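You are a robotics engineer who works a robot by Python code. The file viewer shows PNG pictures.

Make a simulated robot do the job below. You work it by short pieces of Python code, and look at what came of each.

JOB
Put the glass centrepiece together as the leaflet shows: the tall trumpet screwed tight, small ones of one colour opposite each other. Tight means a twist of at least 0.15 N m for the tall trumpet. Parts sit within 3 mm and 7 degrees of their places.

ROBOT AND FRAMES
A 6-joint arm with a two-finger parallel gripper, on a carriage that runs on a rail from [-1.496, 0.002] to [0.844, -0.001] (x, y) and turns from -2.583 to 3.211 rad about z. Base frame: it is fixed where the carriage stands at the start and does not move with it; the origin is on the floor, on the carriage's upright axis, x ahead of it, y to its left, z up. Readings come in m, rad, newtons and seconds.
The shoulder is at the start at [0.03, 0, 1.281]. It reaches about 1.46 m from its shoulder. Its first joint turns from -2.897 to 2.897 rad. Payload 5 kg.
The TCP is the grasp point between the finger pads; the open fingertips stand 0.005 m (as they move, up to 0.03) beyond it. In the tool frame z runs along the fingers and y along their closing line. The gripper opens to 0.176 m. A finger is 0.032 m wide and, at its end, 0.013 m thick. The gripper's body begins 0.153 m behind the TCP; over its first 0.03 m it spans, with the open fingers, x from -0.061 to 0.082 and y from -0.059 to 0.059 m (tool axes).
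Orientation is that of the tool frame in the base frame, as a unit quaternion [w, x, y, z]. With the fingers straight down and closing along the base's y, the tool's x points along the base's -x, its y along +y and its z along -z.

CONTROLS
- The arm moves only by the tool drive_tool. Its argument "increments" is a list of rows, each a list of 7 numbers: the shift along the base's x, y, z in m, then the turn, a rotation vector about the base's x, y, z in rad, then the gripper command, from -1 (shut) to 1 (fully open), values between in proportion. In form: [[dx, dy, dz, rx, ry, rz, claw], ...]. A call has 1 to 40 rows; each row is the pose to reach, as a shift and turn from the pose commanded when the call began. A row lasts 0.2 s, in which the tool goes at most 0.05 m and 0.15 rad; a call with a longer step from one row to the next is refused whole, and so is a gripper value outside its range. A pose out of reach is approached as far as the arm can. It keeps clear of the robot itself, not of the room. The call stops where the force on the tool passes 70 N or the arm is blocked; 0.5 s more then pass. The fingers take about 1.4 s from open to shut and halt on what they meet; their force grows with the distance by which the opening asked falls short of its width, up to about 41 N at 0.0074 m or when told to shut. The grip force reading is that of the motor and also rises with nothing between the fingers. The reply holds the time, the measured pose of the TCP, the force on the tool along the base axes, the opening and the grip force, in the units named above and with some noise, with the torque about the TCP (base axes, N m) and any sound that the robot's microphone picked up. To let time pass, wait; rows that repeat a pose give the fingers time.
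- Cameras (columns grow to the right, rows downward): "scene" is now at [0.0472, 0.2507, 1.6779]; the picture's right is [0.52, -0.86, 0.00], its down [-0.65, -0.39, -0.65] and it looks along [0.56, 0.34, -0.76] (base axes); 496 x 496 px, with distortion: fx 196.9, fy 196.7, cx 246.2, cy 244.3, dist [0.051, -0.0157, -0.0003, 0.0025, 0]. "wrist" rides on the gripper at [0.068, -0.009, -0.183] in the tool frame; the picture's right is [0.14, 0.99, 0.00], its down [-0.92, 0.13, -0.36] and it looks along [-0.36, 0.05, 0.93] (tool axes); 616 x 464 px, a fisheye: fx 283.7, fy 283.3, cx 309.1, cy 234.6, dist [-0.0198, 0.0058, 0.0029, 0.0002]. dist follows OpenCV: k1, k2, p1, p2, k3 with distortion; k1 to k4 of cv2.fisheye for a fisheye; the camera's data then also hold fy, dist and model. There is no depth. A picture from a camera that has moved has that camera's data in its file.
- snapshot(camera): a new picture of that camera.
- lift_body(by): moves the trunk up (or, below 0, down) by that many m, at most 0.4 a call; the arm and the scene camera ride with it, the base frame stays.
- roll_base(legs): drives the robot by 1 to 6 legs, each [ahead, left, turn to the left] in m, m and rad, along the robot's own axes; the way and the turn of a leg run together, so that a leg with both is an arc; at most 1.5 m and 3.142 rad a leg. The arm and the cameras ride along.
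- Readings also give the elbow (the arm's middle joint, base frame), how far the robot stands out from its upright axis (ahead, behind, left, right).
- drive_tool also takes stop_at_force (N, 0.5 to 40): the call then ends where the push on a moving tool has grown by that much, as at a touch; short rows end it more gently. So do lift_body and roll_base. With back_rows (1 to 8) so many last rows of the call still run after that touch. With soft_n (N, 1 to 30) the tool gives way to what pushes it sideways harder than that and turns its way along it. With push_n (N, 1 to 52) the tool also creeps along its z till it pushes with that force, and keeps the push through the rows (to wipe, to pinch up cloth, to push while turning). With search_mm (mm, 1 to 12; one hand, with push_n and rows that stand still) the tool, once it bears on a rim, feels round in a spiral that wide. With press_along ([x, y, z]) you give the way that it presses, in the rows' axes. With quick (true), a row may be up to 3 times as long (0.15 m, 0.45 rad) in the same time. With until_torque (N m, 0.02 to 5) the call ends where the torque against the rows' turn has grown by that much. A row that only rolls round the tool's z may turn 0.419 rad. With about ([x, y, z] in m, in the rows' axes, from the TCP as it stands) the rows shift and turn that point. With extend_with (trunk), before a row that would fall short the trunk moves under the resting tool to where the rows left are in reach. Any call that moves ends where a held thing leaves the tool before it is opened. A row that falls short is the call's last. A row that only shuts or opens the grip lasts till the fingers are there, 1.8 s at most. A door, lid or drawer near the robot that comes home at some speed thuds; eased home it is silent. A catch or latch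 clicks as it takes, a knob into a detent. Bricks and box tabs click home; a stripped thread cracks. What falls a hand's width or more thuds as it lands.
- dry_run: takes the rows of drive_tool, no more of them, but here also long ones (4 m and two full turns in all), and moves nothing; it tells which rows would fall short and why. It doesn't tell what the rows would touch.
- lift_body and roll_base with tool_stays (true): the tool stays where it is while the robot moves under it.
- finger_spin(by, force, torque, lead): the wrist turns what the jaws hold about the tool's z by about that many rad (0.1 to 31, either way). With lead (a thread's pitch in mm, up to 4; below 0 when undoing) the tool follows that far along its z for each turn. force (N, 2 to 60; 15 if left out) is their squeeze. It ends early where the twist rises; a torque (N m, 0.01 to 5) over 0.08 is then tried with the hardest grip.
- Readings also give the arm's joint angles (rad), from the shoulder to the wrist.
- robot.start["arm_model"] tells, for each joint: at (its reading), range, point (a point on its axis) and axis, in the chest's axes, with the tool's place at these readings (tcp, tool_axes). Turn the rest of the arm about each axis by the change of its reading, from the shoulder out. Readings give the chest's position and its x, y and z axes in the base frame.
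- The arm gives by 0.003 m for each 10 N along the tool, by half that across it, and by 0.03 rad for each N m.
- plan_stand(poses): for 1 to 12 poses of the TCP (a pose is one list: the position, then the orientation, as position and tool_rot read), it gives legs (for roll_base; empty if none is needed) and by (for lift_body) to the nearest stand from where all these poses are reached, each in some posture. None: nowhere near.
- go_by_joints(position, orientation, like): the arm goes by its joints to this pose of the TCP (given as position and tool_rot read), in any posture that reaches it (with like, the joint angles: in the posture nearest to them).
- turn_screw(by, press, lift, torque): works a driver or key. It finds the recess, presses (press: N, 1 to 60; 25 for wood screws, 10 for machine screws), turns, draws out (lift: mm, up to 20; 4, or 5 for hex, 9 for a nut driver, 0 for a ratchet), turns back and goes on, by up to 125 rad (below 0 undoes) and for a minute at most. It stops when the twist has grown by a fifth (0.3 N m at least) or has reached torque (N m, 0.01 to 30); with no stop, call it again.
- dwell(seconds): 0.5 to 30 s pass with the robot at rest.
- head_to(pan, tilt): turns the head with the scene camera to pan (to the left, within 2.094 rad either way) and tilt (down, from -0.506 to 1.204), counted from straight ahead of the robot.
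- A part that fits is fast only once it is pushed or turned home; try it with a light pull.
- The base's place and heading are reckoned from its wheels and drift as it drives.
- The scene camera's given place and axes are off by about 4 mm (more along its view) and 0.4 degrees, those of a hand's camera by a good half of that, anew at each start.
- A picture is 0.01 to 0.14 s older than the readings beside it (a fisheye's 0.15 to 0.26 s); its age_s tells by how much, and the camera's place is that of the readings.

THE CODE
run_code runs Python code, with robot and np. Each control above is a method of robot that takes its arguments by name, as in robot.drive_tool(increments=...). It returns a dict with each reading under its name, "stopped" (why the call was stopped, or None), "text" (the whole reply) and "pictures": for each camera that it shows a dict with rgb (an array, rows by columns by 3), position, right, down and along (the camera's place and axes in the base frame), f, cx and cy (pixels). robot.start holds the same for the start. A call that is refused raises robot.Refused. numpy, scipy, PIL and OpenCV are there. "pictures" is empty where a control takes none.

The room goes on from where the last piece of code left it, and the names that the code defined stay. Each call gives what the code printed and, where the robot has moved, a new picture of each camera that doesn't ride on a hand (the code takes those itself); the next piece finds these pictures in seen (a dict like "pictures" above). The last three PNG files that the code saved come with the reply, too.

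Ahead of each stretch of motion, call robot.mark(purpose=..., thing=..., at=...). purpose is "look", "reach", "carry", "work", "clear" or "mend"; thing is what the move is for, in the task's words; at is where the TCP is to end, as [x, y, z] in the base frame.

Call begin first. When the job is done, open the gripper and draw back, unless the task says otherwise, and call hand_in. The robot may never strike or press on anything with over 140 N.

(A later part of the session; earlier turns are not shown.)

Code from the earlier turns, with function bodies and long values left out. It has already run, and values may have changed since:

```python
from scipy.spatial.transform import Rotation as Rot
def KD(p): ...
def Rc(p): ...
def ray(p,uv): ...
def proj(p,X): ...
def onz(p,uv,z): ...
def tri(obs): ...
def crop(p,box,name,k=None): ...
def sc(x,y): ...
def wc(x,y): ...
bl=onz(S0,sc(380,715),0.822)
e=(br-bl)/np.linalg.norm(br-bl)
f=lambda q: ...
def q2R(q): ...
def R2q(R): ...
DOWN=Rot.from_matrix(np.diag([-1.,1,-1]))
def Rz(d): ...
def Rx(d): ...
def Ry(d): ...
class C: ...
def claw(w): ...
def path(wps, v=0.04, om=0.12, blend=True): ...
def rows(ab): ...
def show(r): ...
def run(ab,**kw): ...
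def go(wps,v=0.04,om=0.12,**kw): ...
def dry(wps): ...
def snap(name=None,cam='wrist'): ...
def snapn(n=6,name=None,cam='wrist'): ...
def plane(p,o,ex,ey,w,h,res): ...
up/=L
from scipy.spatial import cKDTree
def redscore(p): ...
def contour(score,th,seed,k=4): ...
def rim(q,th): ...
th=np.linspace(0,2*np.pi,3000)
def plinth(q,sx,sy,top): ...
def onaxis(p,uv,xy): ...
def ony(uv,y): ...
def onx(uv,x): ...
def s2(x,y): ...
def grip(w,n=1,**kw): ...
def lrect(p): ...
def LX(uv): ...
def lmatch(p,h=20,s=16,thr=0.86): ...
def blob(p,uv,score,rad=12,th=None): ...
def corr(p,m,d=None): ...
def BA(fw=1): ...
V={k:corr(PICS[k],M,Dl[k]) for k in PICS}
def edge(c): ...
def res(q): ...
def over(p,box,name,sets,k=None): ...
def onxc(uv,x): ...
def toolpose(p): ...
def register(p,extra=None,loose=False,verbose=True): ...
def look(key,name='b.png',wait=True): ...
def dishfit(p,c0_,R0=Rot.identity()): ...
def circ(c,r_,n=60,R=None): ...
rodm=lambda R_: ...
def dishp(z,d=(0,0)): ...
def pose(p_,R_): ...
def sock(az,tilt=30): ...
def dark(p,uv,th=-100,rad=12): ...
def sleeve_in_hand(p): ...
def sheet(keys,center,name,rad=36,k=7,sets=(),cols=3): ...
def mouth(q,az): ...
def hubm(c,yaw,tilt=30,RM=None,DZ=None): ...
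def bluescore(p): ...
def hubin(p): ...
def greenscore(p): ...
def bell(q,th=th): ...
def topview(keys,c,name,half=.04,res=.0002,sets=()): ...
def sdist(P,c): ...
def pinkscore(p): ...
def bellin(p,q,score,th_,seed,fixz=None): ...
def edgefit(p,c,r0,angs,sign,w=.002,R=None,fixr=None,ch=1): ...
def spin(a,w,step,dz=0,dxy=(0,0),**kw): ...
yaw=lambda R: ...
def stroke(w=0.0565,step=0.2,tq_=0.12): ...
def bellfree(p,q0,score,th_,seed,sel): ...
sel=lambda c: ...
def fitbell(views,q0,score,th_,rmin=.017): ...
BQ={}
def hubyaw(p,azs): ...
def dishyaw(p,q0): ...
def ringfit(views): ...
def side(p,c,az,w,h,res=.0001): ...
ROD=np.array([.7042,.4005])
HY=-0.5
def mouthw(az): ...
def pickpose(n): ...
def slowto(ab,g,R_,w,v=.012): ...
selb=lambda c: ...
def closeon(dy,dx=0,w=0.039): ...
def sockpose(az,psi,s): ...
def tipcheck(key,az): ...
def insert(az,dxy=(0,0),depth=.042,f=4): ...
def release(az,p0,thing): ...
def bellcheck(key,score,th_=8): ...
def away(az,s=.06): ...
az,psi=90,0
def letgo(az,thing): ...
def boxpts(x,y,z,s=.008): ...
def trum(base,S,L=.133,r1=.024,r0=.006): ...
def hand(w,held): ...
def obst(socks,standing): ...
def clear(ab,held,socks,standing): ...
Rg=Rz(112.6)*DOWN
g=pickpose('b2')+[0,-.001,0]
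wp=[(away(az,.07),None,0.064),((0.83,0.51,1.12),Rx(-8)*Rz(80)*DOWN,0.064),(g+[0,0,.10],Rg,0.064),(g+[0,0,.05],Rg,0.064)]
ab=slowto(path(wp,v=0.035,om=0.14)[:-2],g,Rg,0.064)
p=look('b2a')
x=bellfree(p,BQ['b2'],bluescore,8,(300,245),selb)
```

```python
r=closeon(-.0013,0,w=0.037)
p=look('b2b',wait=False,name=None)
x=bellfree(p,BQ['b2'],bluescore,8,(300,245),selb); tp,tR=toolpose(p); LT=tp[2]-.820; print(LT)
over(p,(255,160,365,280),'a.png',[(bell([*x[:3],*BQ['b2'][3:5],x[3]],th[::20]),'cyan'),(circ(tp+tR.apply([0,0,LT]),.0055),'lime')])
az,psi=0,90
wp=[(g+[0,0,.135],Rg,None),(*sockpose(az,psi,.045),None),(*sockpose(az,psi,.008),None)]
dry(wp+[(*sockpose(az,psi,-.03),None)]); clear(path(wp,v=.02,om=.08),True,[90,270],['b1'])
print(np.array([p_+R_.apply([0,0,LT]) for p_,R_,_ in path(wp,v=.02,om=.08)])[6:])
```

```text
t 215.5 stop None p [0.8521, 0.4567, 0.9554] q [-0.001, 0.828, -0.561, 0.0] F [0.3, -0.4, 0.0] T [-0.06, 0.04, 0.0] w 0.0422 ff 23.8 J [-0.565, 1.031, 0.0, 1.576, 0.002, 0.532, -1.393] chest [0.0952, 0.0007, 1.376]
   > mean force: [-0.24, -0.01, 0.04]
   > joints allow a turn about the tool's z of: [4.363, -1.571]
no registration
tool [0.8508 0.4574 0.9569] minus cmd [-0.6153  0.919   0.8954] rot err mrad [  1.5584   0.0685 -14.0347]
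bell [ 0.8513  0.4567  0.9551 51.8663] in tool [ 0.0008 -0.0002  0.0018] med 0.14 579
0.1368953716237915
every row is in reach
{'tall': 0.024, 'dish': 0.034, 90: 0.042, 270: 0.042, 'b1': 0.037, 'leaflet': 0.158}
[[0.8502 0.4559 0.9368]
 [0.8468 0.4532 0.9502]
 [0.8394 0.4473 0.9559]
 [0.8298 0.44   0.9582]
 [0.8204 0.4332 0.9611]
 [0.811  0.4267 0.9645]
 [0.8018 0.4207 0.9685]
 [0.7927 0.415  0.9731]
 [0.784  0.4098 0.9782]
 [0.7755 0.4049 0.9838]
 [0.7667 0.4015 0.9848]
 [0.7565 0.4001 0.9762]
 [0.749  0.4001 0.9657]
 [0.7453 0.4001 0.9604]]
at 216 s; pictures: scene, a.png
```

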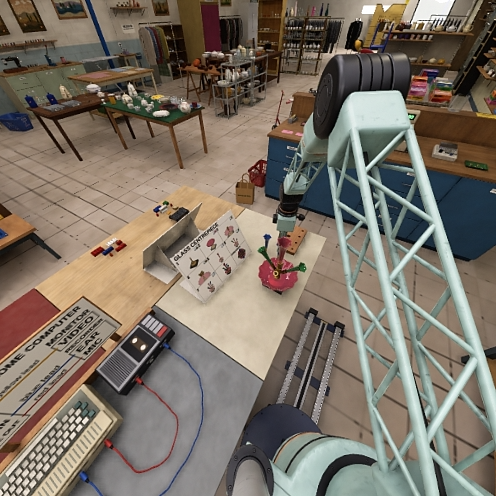

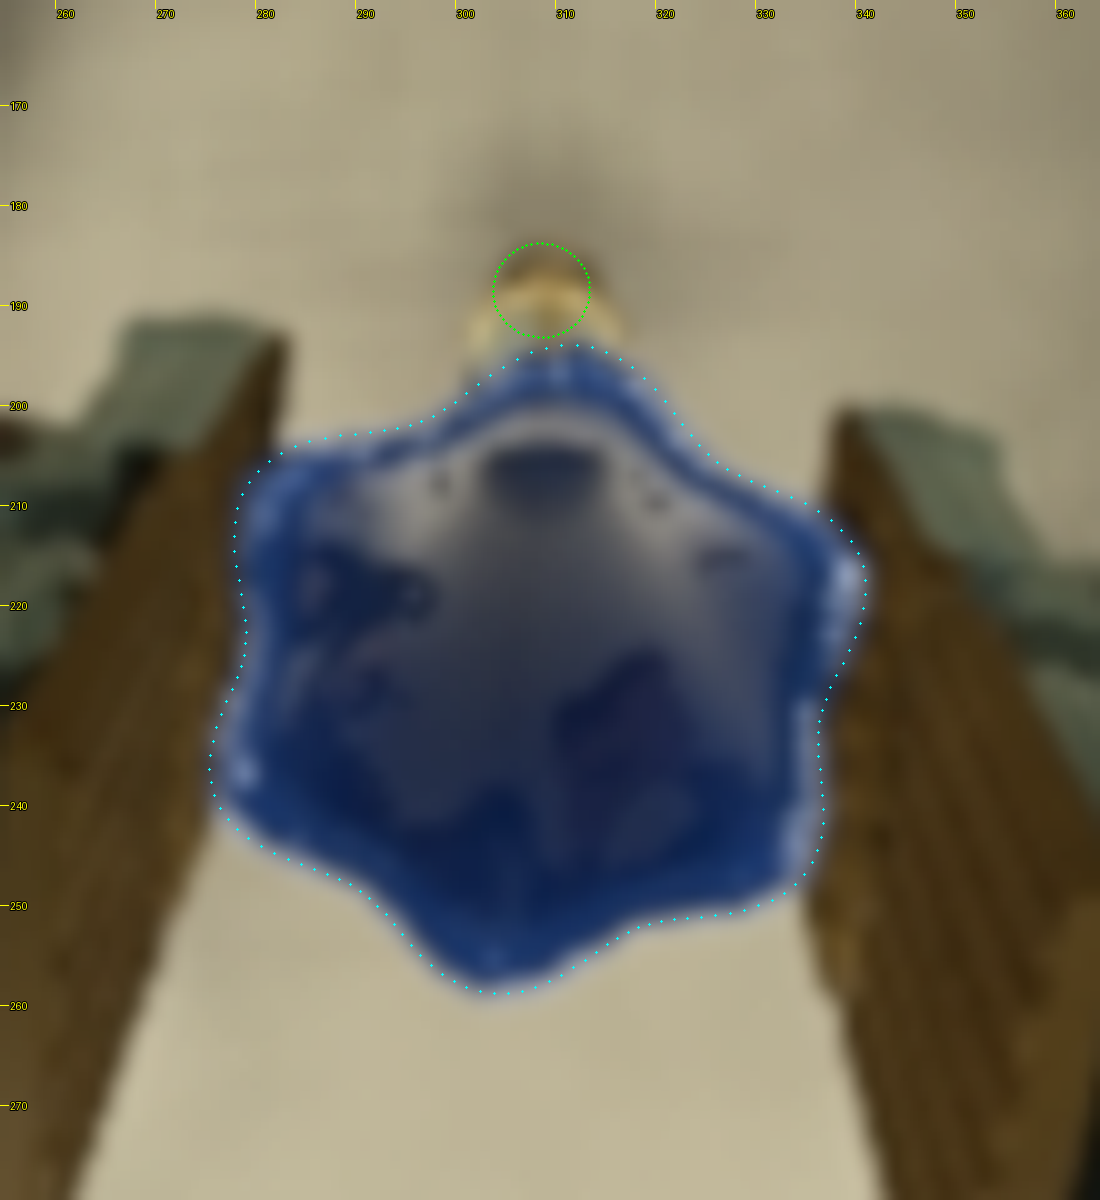

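```python
robot.mark(purpose='carry',thing='first blue trumpet',at=sockpose(az,psi,-.027)[0].tolist())
r=go(wp,v=.02,om=.08)
p,tp,tR=tipcheck('b2c',az)
```

```text
t 220.0 stop None p [0.8245, 0.3996, 1.0708] q [-0.213, -0.667, 0.681, 0.213] F [0.2, 0.6, -0.1] T [0.01, 0.0, -0.03] w 0.0422 ff 23.8 J [-0.426, 1.103, 0.0, 1.211, 0.244, 1.4, -1.243] chest [0.0952, 0.0007, 1.376]
   > joints allow a turn about the tool's z of: [4.189, -1.745]
t 220.5 stop None p [0.8245, 0.3997, 1.0706] q [-0.213, -0.667, 0.681, 0.213] F [0.4, -0.2, -0.2] T [0.01, -0.04, 0.02] w 0.0422 ff 23.3 J [-0.426, 1.103, 0.0, 1.211, 0.244, 1.4, -1.243] chest [0.0952, 0.0007, 1.376]
   > mean force: [0.05, -0.07, -0.34]
reg 7 [-0.1 -0.2 -0.2 -0.6 -0.5  0.5] rms 0.09
tool [0.8251 0.4006 1.071 ] minus cmd [ 1.3265  1.1342 -1.4767] rot err mrad [ -6.9312   0.3829 -10.021 ]
mouth in tool [1.2 1.9 7.5]
at 220 s; pictures: scene, b.png, a.png
```

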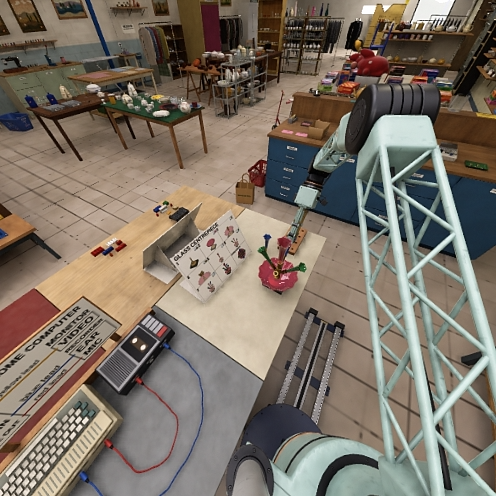

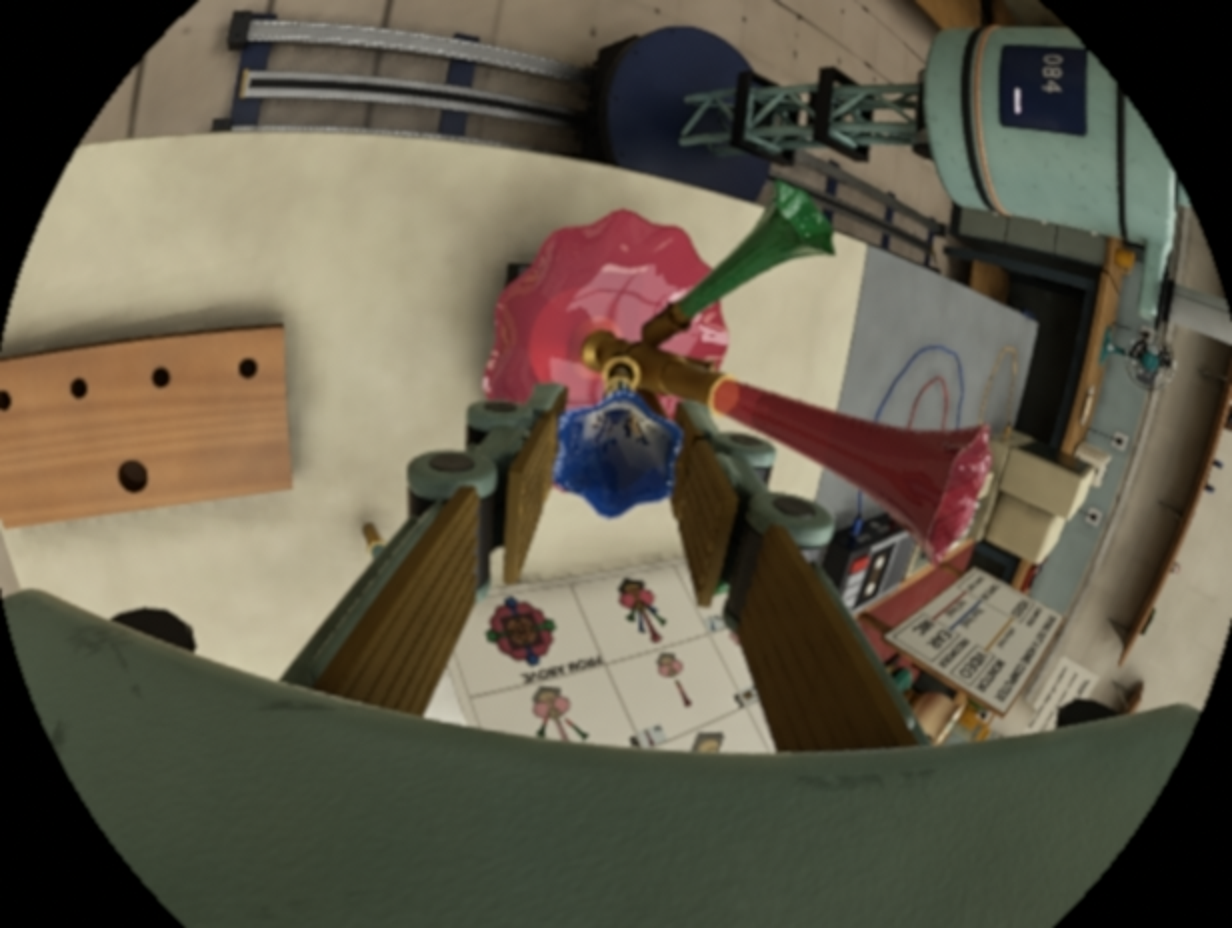

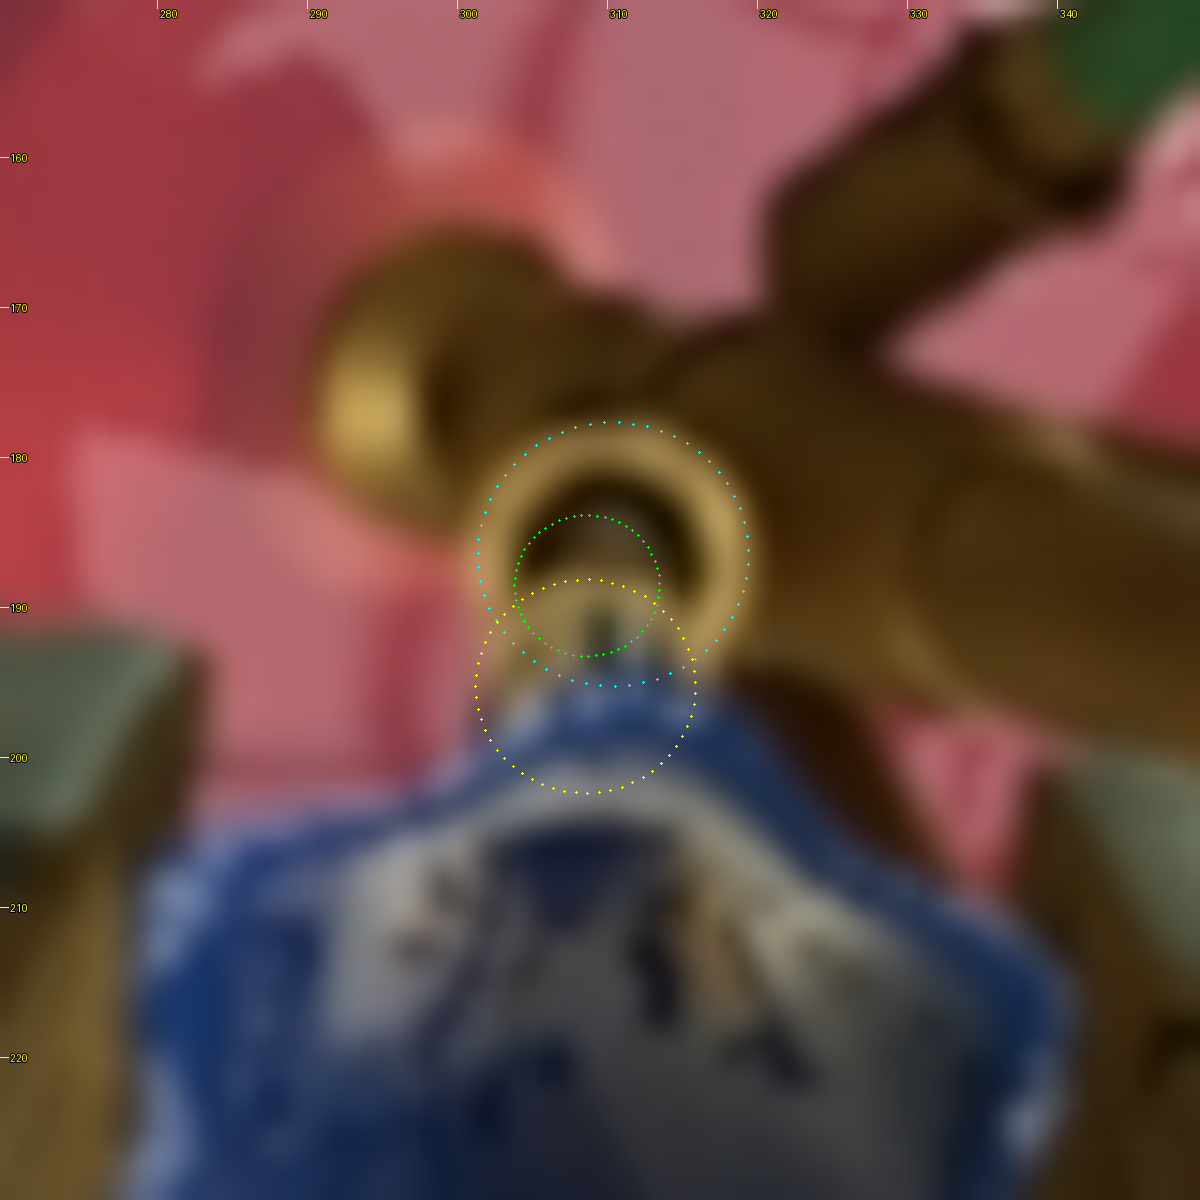

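```python
r=insert(az,(.0008,.0014),f=5)
p,tp,tR=tipcheck('b2d',az)
depth=-tR.inv().apply(mouthw(az)-tp-tR.apply([0,0,LT]))[2]
if depth>.025:
    r=letgo(az,'first blue trumpet'); bellcheck('b2e',bluescore)
    Rg=Rz(109.5)*DOWN; g=pickpose('b1')+[.0005,-.001,0]
    wp=[(away(az,.06),None,0.064),(g+[0,0,.12],Rg,0.064),(g+[0,0,.05],Rg,0.064)]
    ab=slowto(path(wp,v=0.03,om=0.12)[:-2],g,Rg,0.064); clear(ab[3:],False,[0,90,270],['b1']); print(robot.dry_run(increments=rows(ab))['text'])
```

```text
t 224.2 stop stopped in row 16: the force on the tool changed by as much as was asked; the commanded pose now lies on the row's line, as far along as the tool got p [0.8037, 0.3981, 1.0456] q [-0.212, -0.668, 0.682, 0.211] F [1.7, -0.8, -0.8] T [-0.03, -0.13, 0.03] w 0.0422 ff 23.2 J [-0.435, 1.103, 0.0, 1.281, 0.25, 1.328, -1.253] chest [0.0952, 0.0007, 1.3759]
   > joints allow a turn about the tool's z of: [4.189, -1.745]
   > stopped in row 16: the force on the tool changed by as much as was asked; the commanded pose now lies on the row's line, as far along as the tool got
went 0.03240072817442423
t 224.7 stop None p [0.8038, 0.3981, 1.0455] q [-0.212, -0.668, 0.682, 0.211] F [0.5, 0.0, -0.7] T [-0.01, -0.08, 0.01] w 0.0422 ff 22.8 J [-0.435, 1.103, 0.0, 1.281, 0.25, 1.328, -1.253] chest [0.0953, 0.0007, 1.376]
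   > mean force: [0.86, -0.3, -0.21]
reg 5 [ 0.2  0.3 -0.1  0.2 -0.7 -0.4] rms 0.12
tool [0.8034 0.3985 1.0453] minus cmd [-0.681  -0.35   -1.4281] rot err mrad [ -7.7903  -1.9962 -10.4157]
mouth in tool [ -1.2  -0.9 -26. ]
t 225.6 stop None p [0.8028, 0.4004, 1.0454] q [-0.212, -0.668, 0.682, 0.21] F [0.1, 0.1, -0.2] T [0.02, -0.01, -0.01] w 0.0646 ff 0.1 J [-0.436, 1.101, 0.0, 1.283, 0.25, 1.326, -1.251] chest [0.0952, 0.0007, 1.376]
   > mean force: [0.43, -0.13, -0.16]
   > joints allow a turn about the tool's z of: [4.189, -1.745]
reg 5 [ 0.3  0.2  0.5  1.1 -1.8  1.4] rms 0.08
tool [0.8021 0.4008 1.0444] minus cmd [-1.9925  1.9457 -2.3582] rot err mrad [-8.9589 -4.7372 -8.9871]
bell in tool [-0.0011 -0.0052  0.0041  3.3276] world [0.804  0.4018 1.038 ] radius 0.09979888401591296 az 0.7285434978439209 med 0.3
{'tall': 0.061, 'dish': 0.071, 0: 0.032, 90: 0.08, 270: 0.119, 'b1': 0.009, 'leaflet': 0.11}
every row is in reach
at 226 s; pictures: scene, b.png, a.png
```

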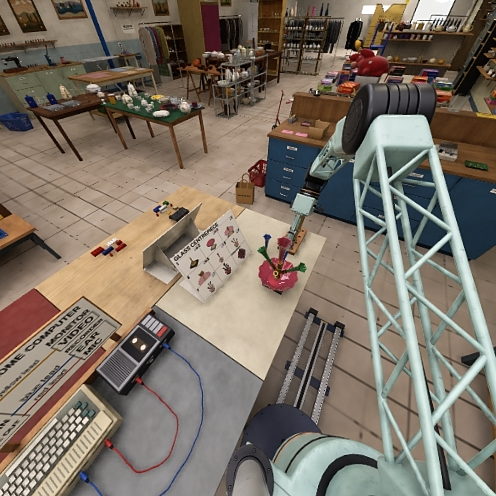

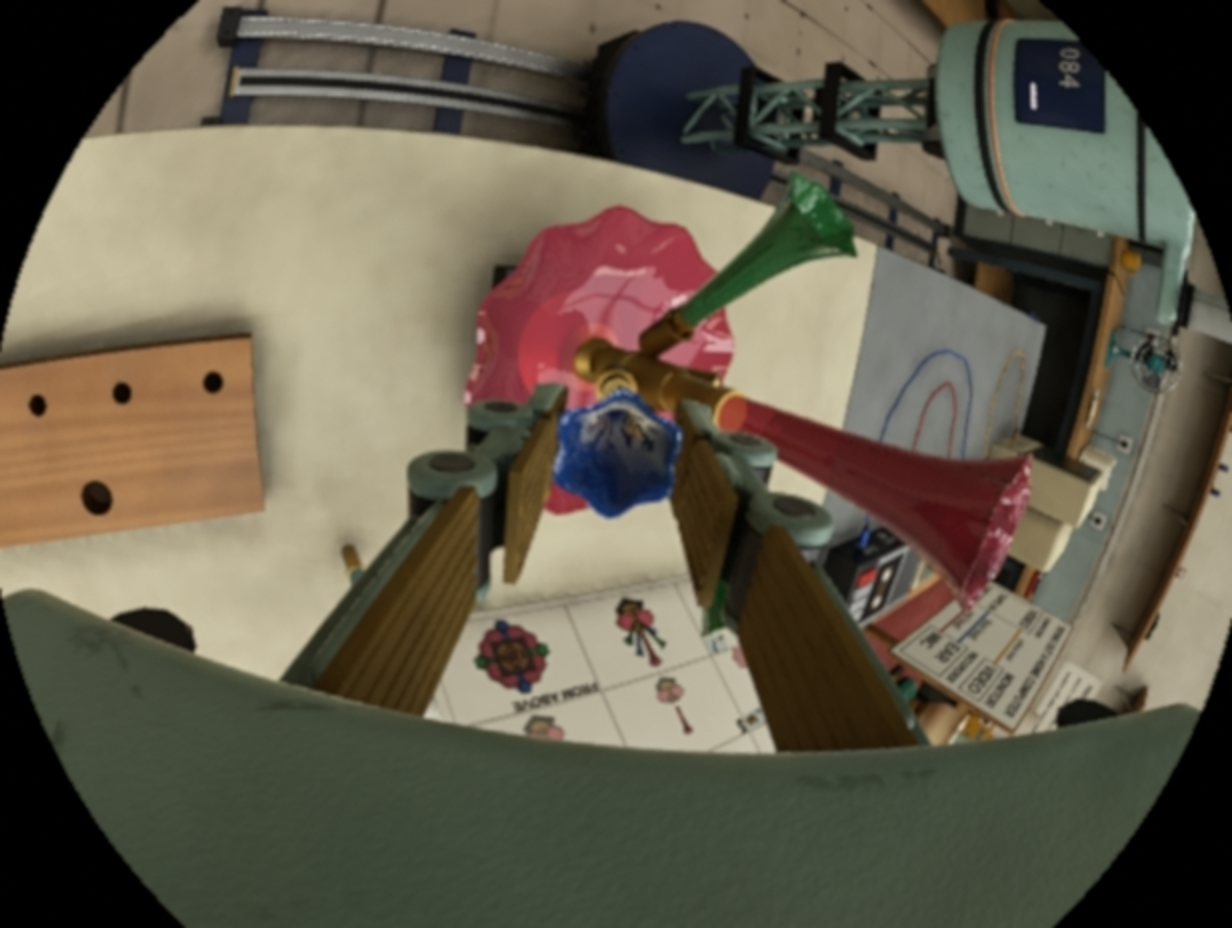

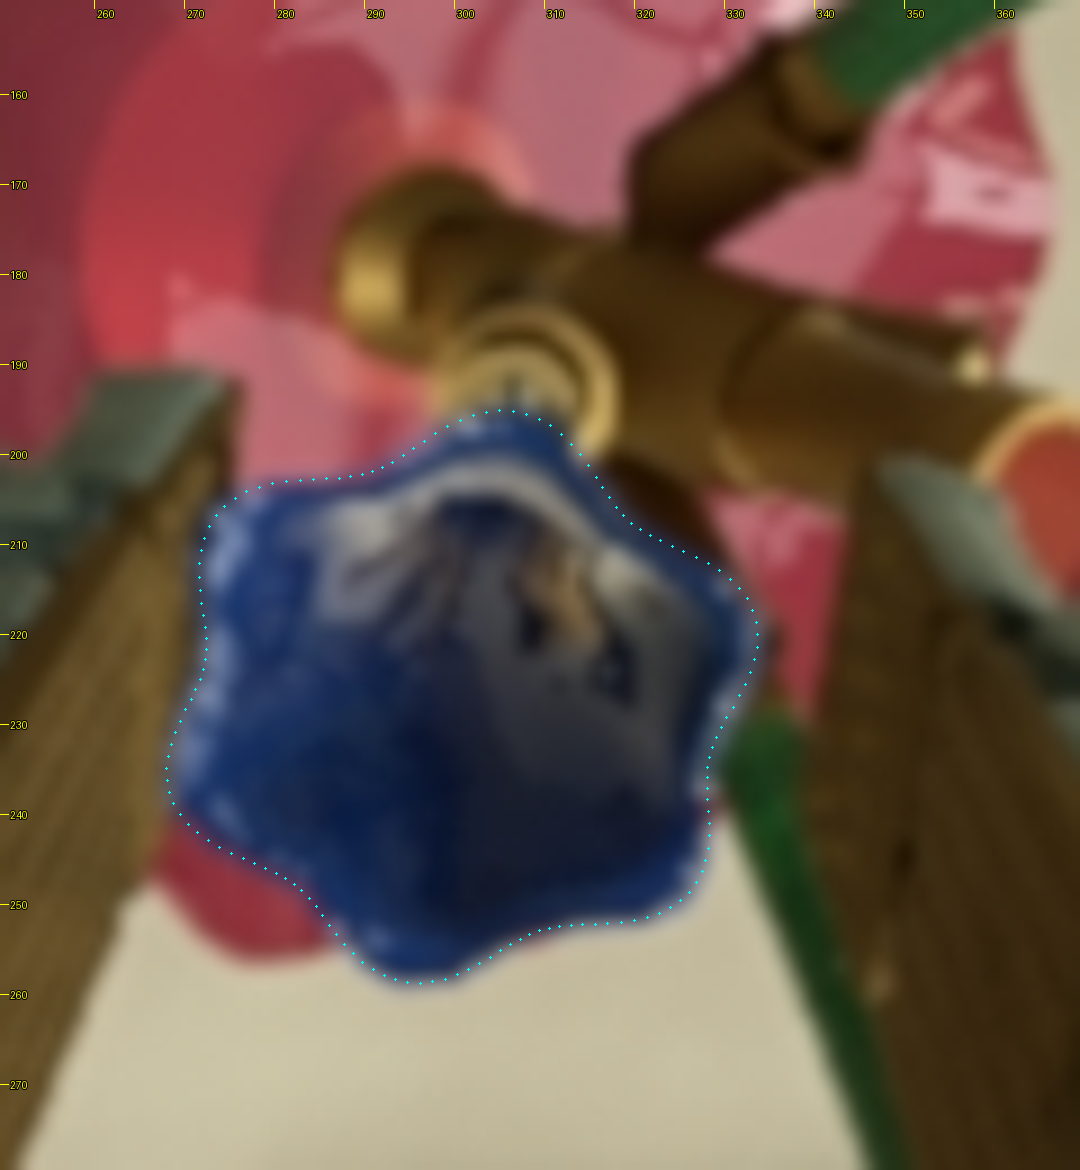

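```python
robot.mark(purpose='reach',thing='second blue trumpet',at=g.tolist())
r=run(ab)
p=look('b1a')
x=bellfree(p,BQ['b1'],bluescore,8,(300,245),selb)
over(p,(255,160,365,280),'a.png',[(bell([*x[:3],*BQ['b1'][3:5],x[3]],th[::20]),'cyan'),(circ([*x[:2],.82],.0055),'lime')])
```

```text
t 229.9 stop None p [0.8664, 0.5472, 0.9539] q [0.003, 0.812, -0.583, 0.001] F [-0.5, 0.4, -0.1] T [-0.04, 0.01, -0.02] w 0.0641 ff 0.0 J [-0.641, 1.1, 0.0, 1.379, -0.002, 0.667, -1.258] chest [0.0952, 0.0007, 1.376]
   > joints allow a turn about the tool's z of: [4.189, -1.745]
t 230.4 stop None p [0.8665, 0.5473, 0.954] q [0.002, 0.812, -0.583, 0.0] F [-0.8, 0.2, -0.2] T [0.0, -0.01, -0.01] w 0.0641 ff 0.0 J [-0.641, 1.1, 0.0, 1.381, -0.002, 0.665, -1.258] chest [0.0952, 0.0007, 1.376]
   > mean force: [-0.11, 0.4, -0.09]
no registration
tool [0.8657 0.548  0.9535] minus cmd [-1.3916  2.3911 -2.4561] rot err mrad [ -1.2617   3.9071 -17.5434]
bell [ 0.8674  0.546   0.9565 48.605 ] in tool [ 0.0025 -0.001  -0.0029] med 0.1 579
at 230 s; pictures: scene, b.png, a.png
```

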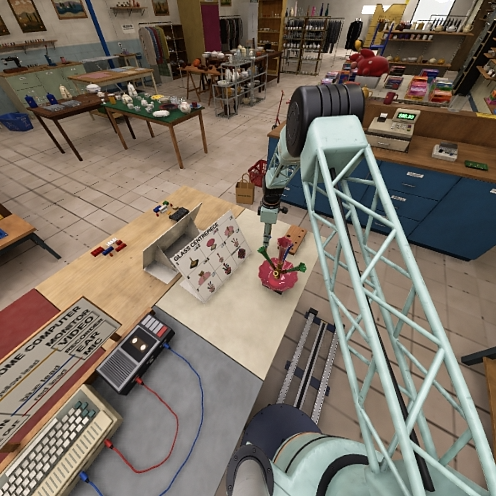

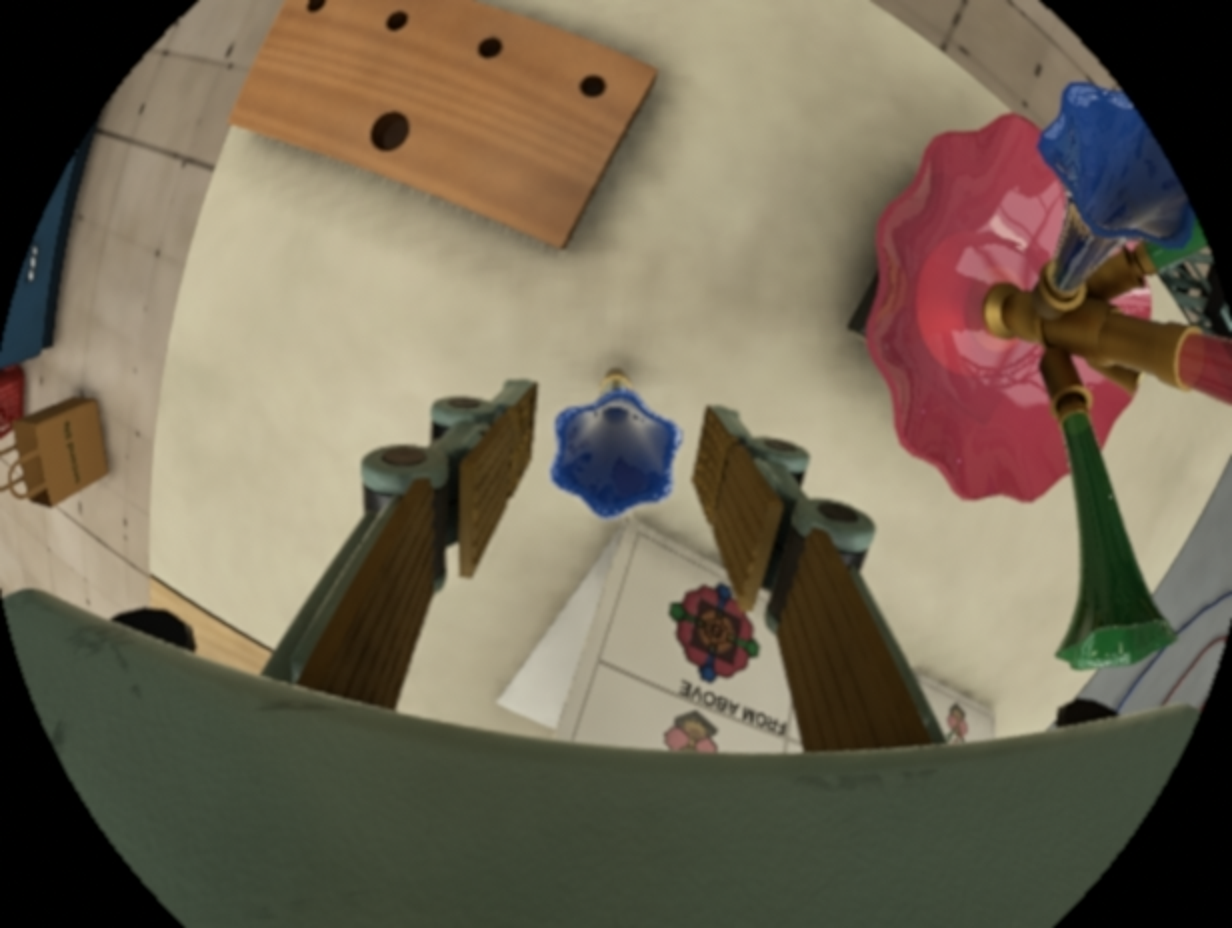

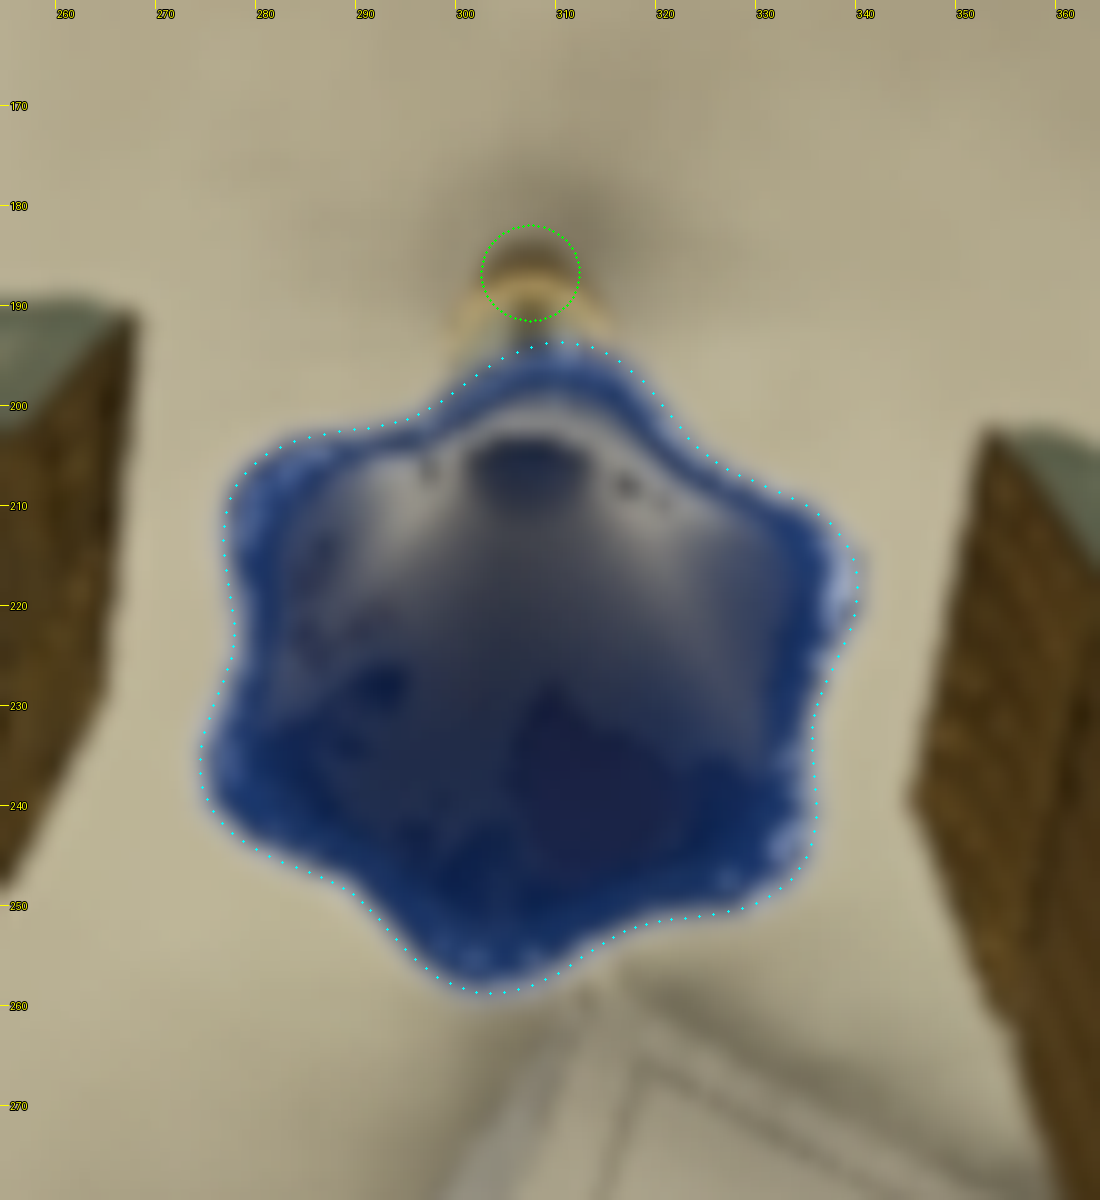

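```python
r=closeon(-.0009,.0005,w=0.037)
p=look('b1b',wait=False,name=None)
x=bellfree(p,BQ['b2']*[0,0,1,1,1,0]+BQ['b1']*[1,1,0,0,0,1],bluescore,8,(300,245),selb); tp,tR=toolpose(p); LT=tp[2]-.820; print(LT)
over(p,(255,160,365,280),'a.png',[(bell([*x[:3],*BQ['b2'][3:5],x[3]],th[::20]),'cyan'),(circ(tp+tR.apply([0,0,LT]),.0055),'lime')])
az,psi=180,90
wp=[(g+[0,0,.10],Rg,None),((0.80,0.54,1.22),Rz(100)*DOWN,None),((0.66,0.52,1.23),Ry(-10)*Rz(92)*DOWN,None),((0.57,0.44,1.17),Ry(-26)*Rz(90)*DOWN,None),(*sockpose(az,psi,.04),None),(*sockpose(az,psi,.008),None)]
dry(wp+[(*sockpose(az,psi,-.03),None),(*sockpose(az,psi,.04),None)]); clear(path(wp,v=.025,om=.1),True,[0,90,270],[])
```

```text
t 231.8 stop None p [0.868, 0.5464, 0.9539] q [0.002, 0.812, -0.583, 0.0] F [-0.4, 0.0, 0.2] T [-0.04, 0.0, -0.01] w 0.0423 ff 23.4 J [-0.639, 1.101, 0.0, 1.377, -0.002, 0.668, -1.26] chest [0.0952, 0.0007, 1.376]
   > mean force: [0.02, 0.03, 0.22]
   > joints allow a turn about the tool's z of: [4.189, -1.745]
no registration
tool [0.8682 0.5479 0.9536] minus cmd [ 0.0722  2.496  -2.3901] rot err mrad [ -3.0944   6.3602 -16.4183]
bell [ 0.8686  0.5471  0.9542 48.5111] in tool [ 0.0009 -0.0002 -0.0006] med 0.14 596
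0.13360986714003986
would fall short: row 14 (row 14: the arm would meet the robot's body; short by 0.005 m and 0.017 rad; another posture of the arm reaches the last pose; with extend_with the robot looks for a place from which the rows are in reach)
{'tall': 0.022, 'dish': 0.077, 0: 0.055, 90: 0.034, 270: 0.04, 'leaflet': 0.091}
at 232 s; pictures: scene, a.png
```

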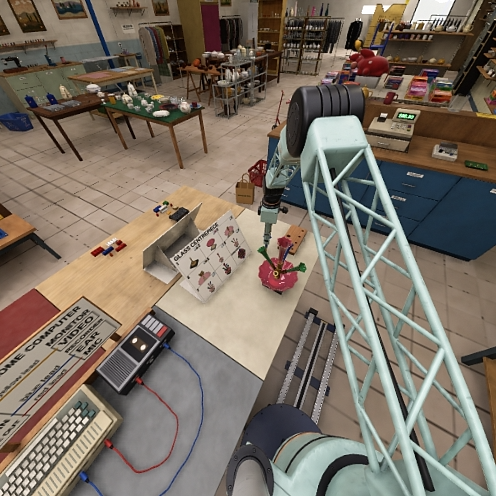

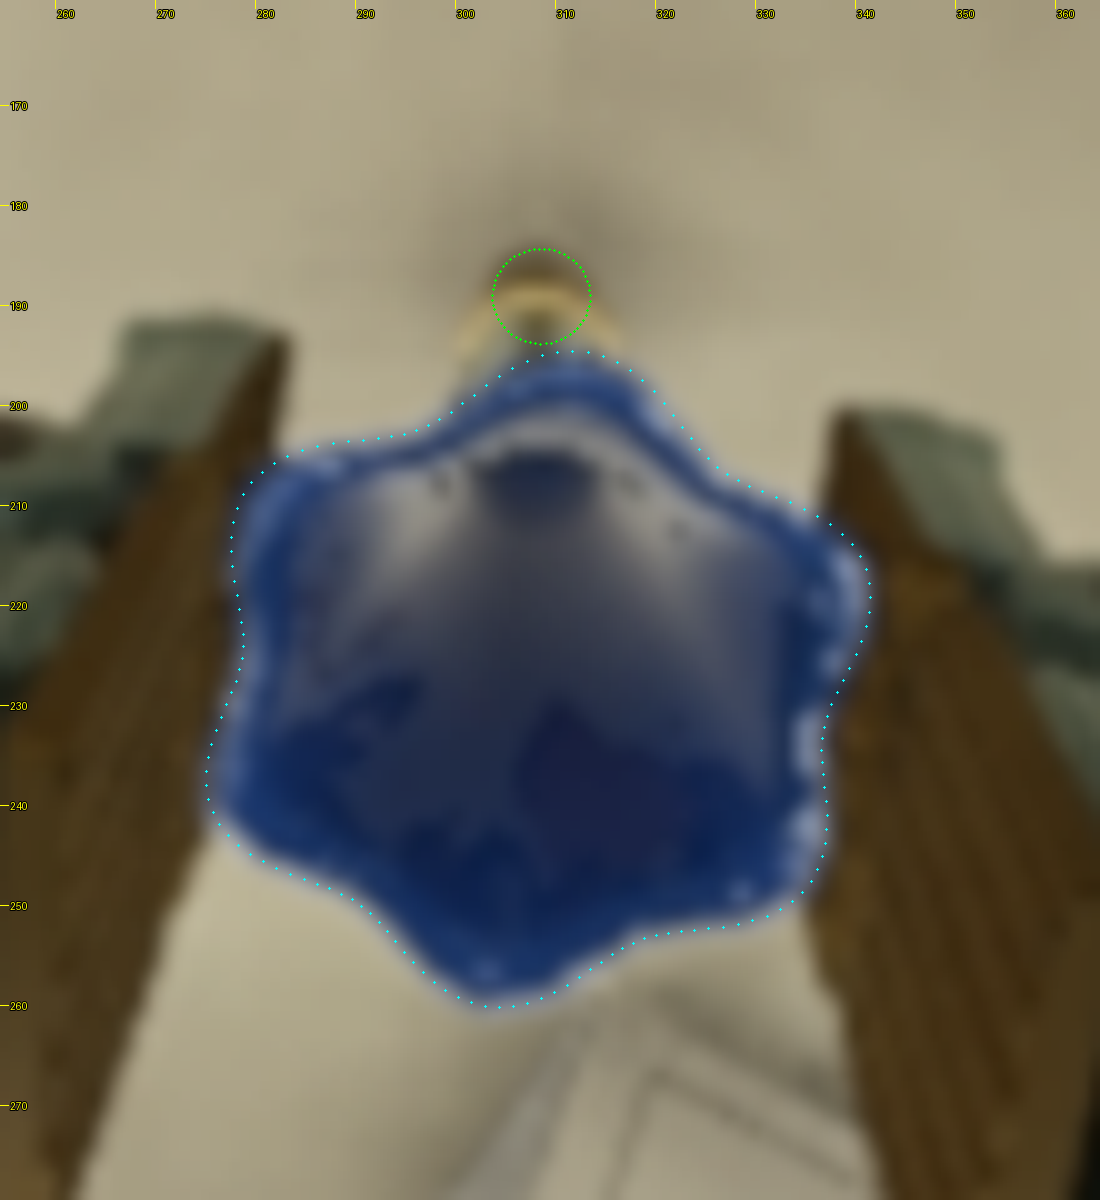

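```python
LT=0.134
wp=[(g+[0,0,.10],Rg,None),((0.80,0.54,1.22),Rz(100)*DOWN,None),((0.67,0.515,1.225),Ry(-4)*Rz(92)*DOWN,None),((0.59,0.43,1.165),Ry(-17)*Rz(90)*DOWN,None),(*sockpose(az,psi,.035),None),(*sockpose(az,psi,.008),None)]
ab=path(wp,v=.025,om=.1); print(len(ab)); print(robot.dry_run(increments=rows(ab+[(*sockpose(az,psi,-.03),C.w),(*sockpose(az,psi,.045),C.w)]))['text']); clear(ab,True,[0,90,270],[])
def smallm(a,depth=.027,tilt=37.4):
    S=sock(a+HY,tilt); b=mouthw(a)-sock(a+HY,35).apply([0,0,depth])-S.apply([np.cos(np.radians(a)),np.sin(np.radians(a)),0])*.0004
    return np.vstack([circ(b+S.apply([0,0,.034]),.0075,30,S),circ(b+S.apply([0,0,.132]),.022,60,S),circ(mouthw(a),.0105,30,sock(a+HY,35))])
over(V['b1a'],(490,30,616,230),'a.png',[(np.vstack([smallm(a) for a in(0,90,270)]),'cyan')])
over(V['b2a'],(430,190,560,320),'b.png',[(np.vstack([smallm(a) for a in(90,270)]),'cyan')])
```

```text
28
every row is in reach
{'tall': 0.023, 'dish': 0.077, 0: 0.056, 90: 0.029, 270: 0.04, 'leaflet': 0.091}
at 232 s; pictures: scene, a.png, b.png
```

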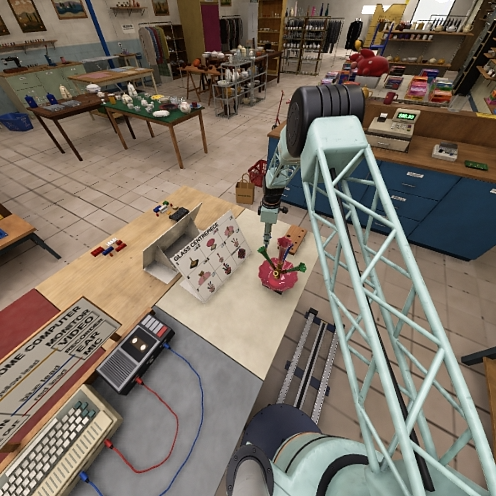

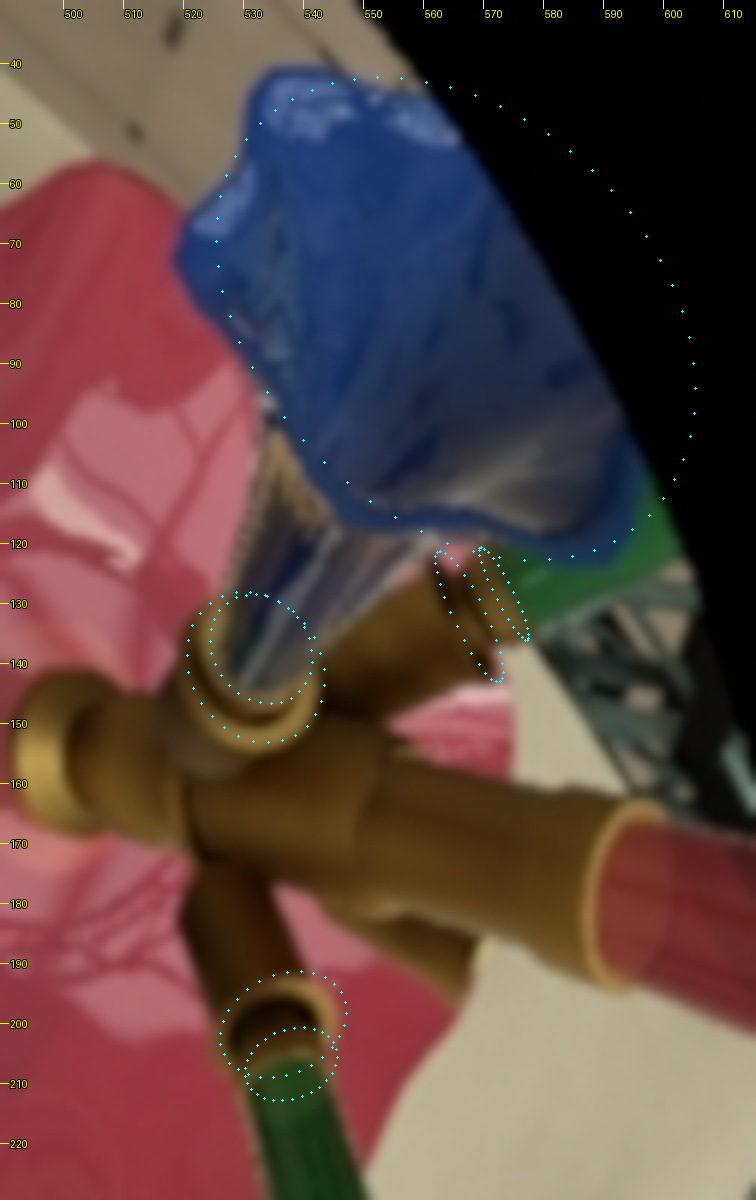

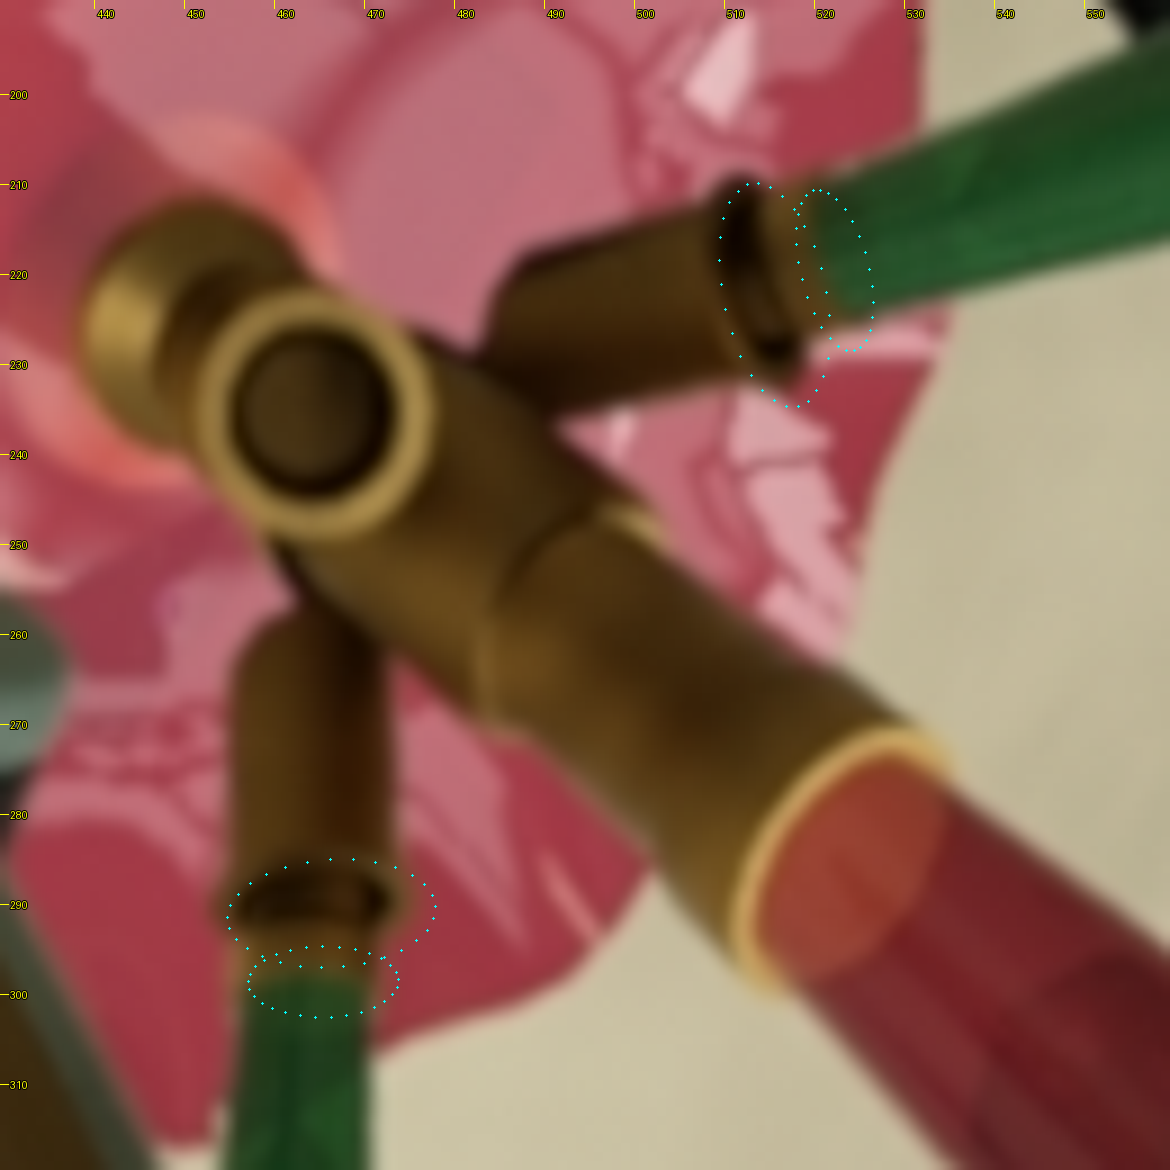

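```python
robot.mark(purpose='carry',thing='second blue trumpet',at=sockpose(az,psi,-.027)[0].tolist())
r=run(ab)
p,tp,tR=tipcheck('b1c',az)
```

```text
t 238.3 stop None p [0.5871, 0.4025, 1.0664] q [0.212, -0.669, 0.681, -0.211] F [1.0, 0.2, 0.3] T [0.0, -0.02, -0.02] w 0.0423 ff 23.1 J [-0.983, 0.764, 0.0, 2.461, -2.246, 0.656, 1.693] chest [0.0946, 0.0005, 1.3755]
   > joints allow a turn about the tool's z of: [1.222, -4.712]
t 238.8 stop None p [0.5869, 0.4022, 1.0666] q [0.212, -0.669, 0.681, -0.211] F [0.4, -0.6, 0.0] T [0.0, 0.04, 0.01] w 0.0423 ff 23.2 J [-0.983, 0.764, 0.0, 2.461, -2.246, 0.656, 1.693] chest [0.0944, 0.0003, 1.3755]
   > mean force: [0.3, 0.04, 0.01]
reg 6 [-0.1 -0.2 -0.3 -0.6  0.2  0.1] rms 0.06
tool [0.5855 0.4025 1.068 ] minus cmd [-0.7662  0.9958 -2.1657] rot err mrad [ 5.4279  4.7083 -4.9647]
mouth in tool [ 1.2 -2.6  6.7]
at 239 s; pictures: scene, b.png, a.png
```

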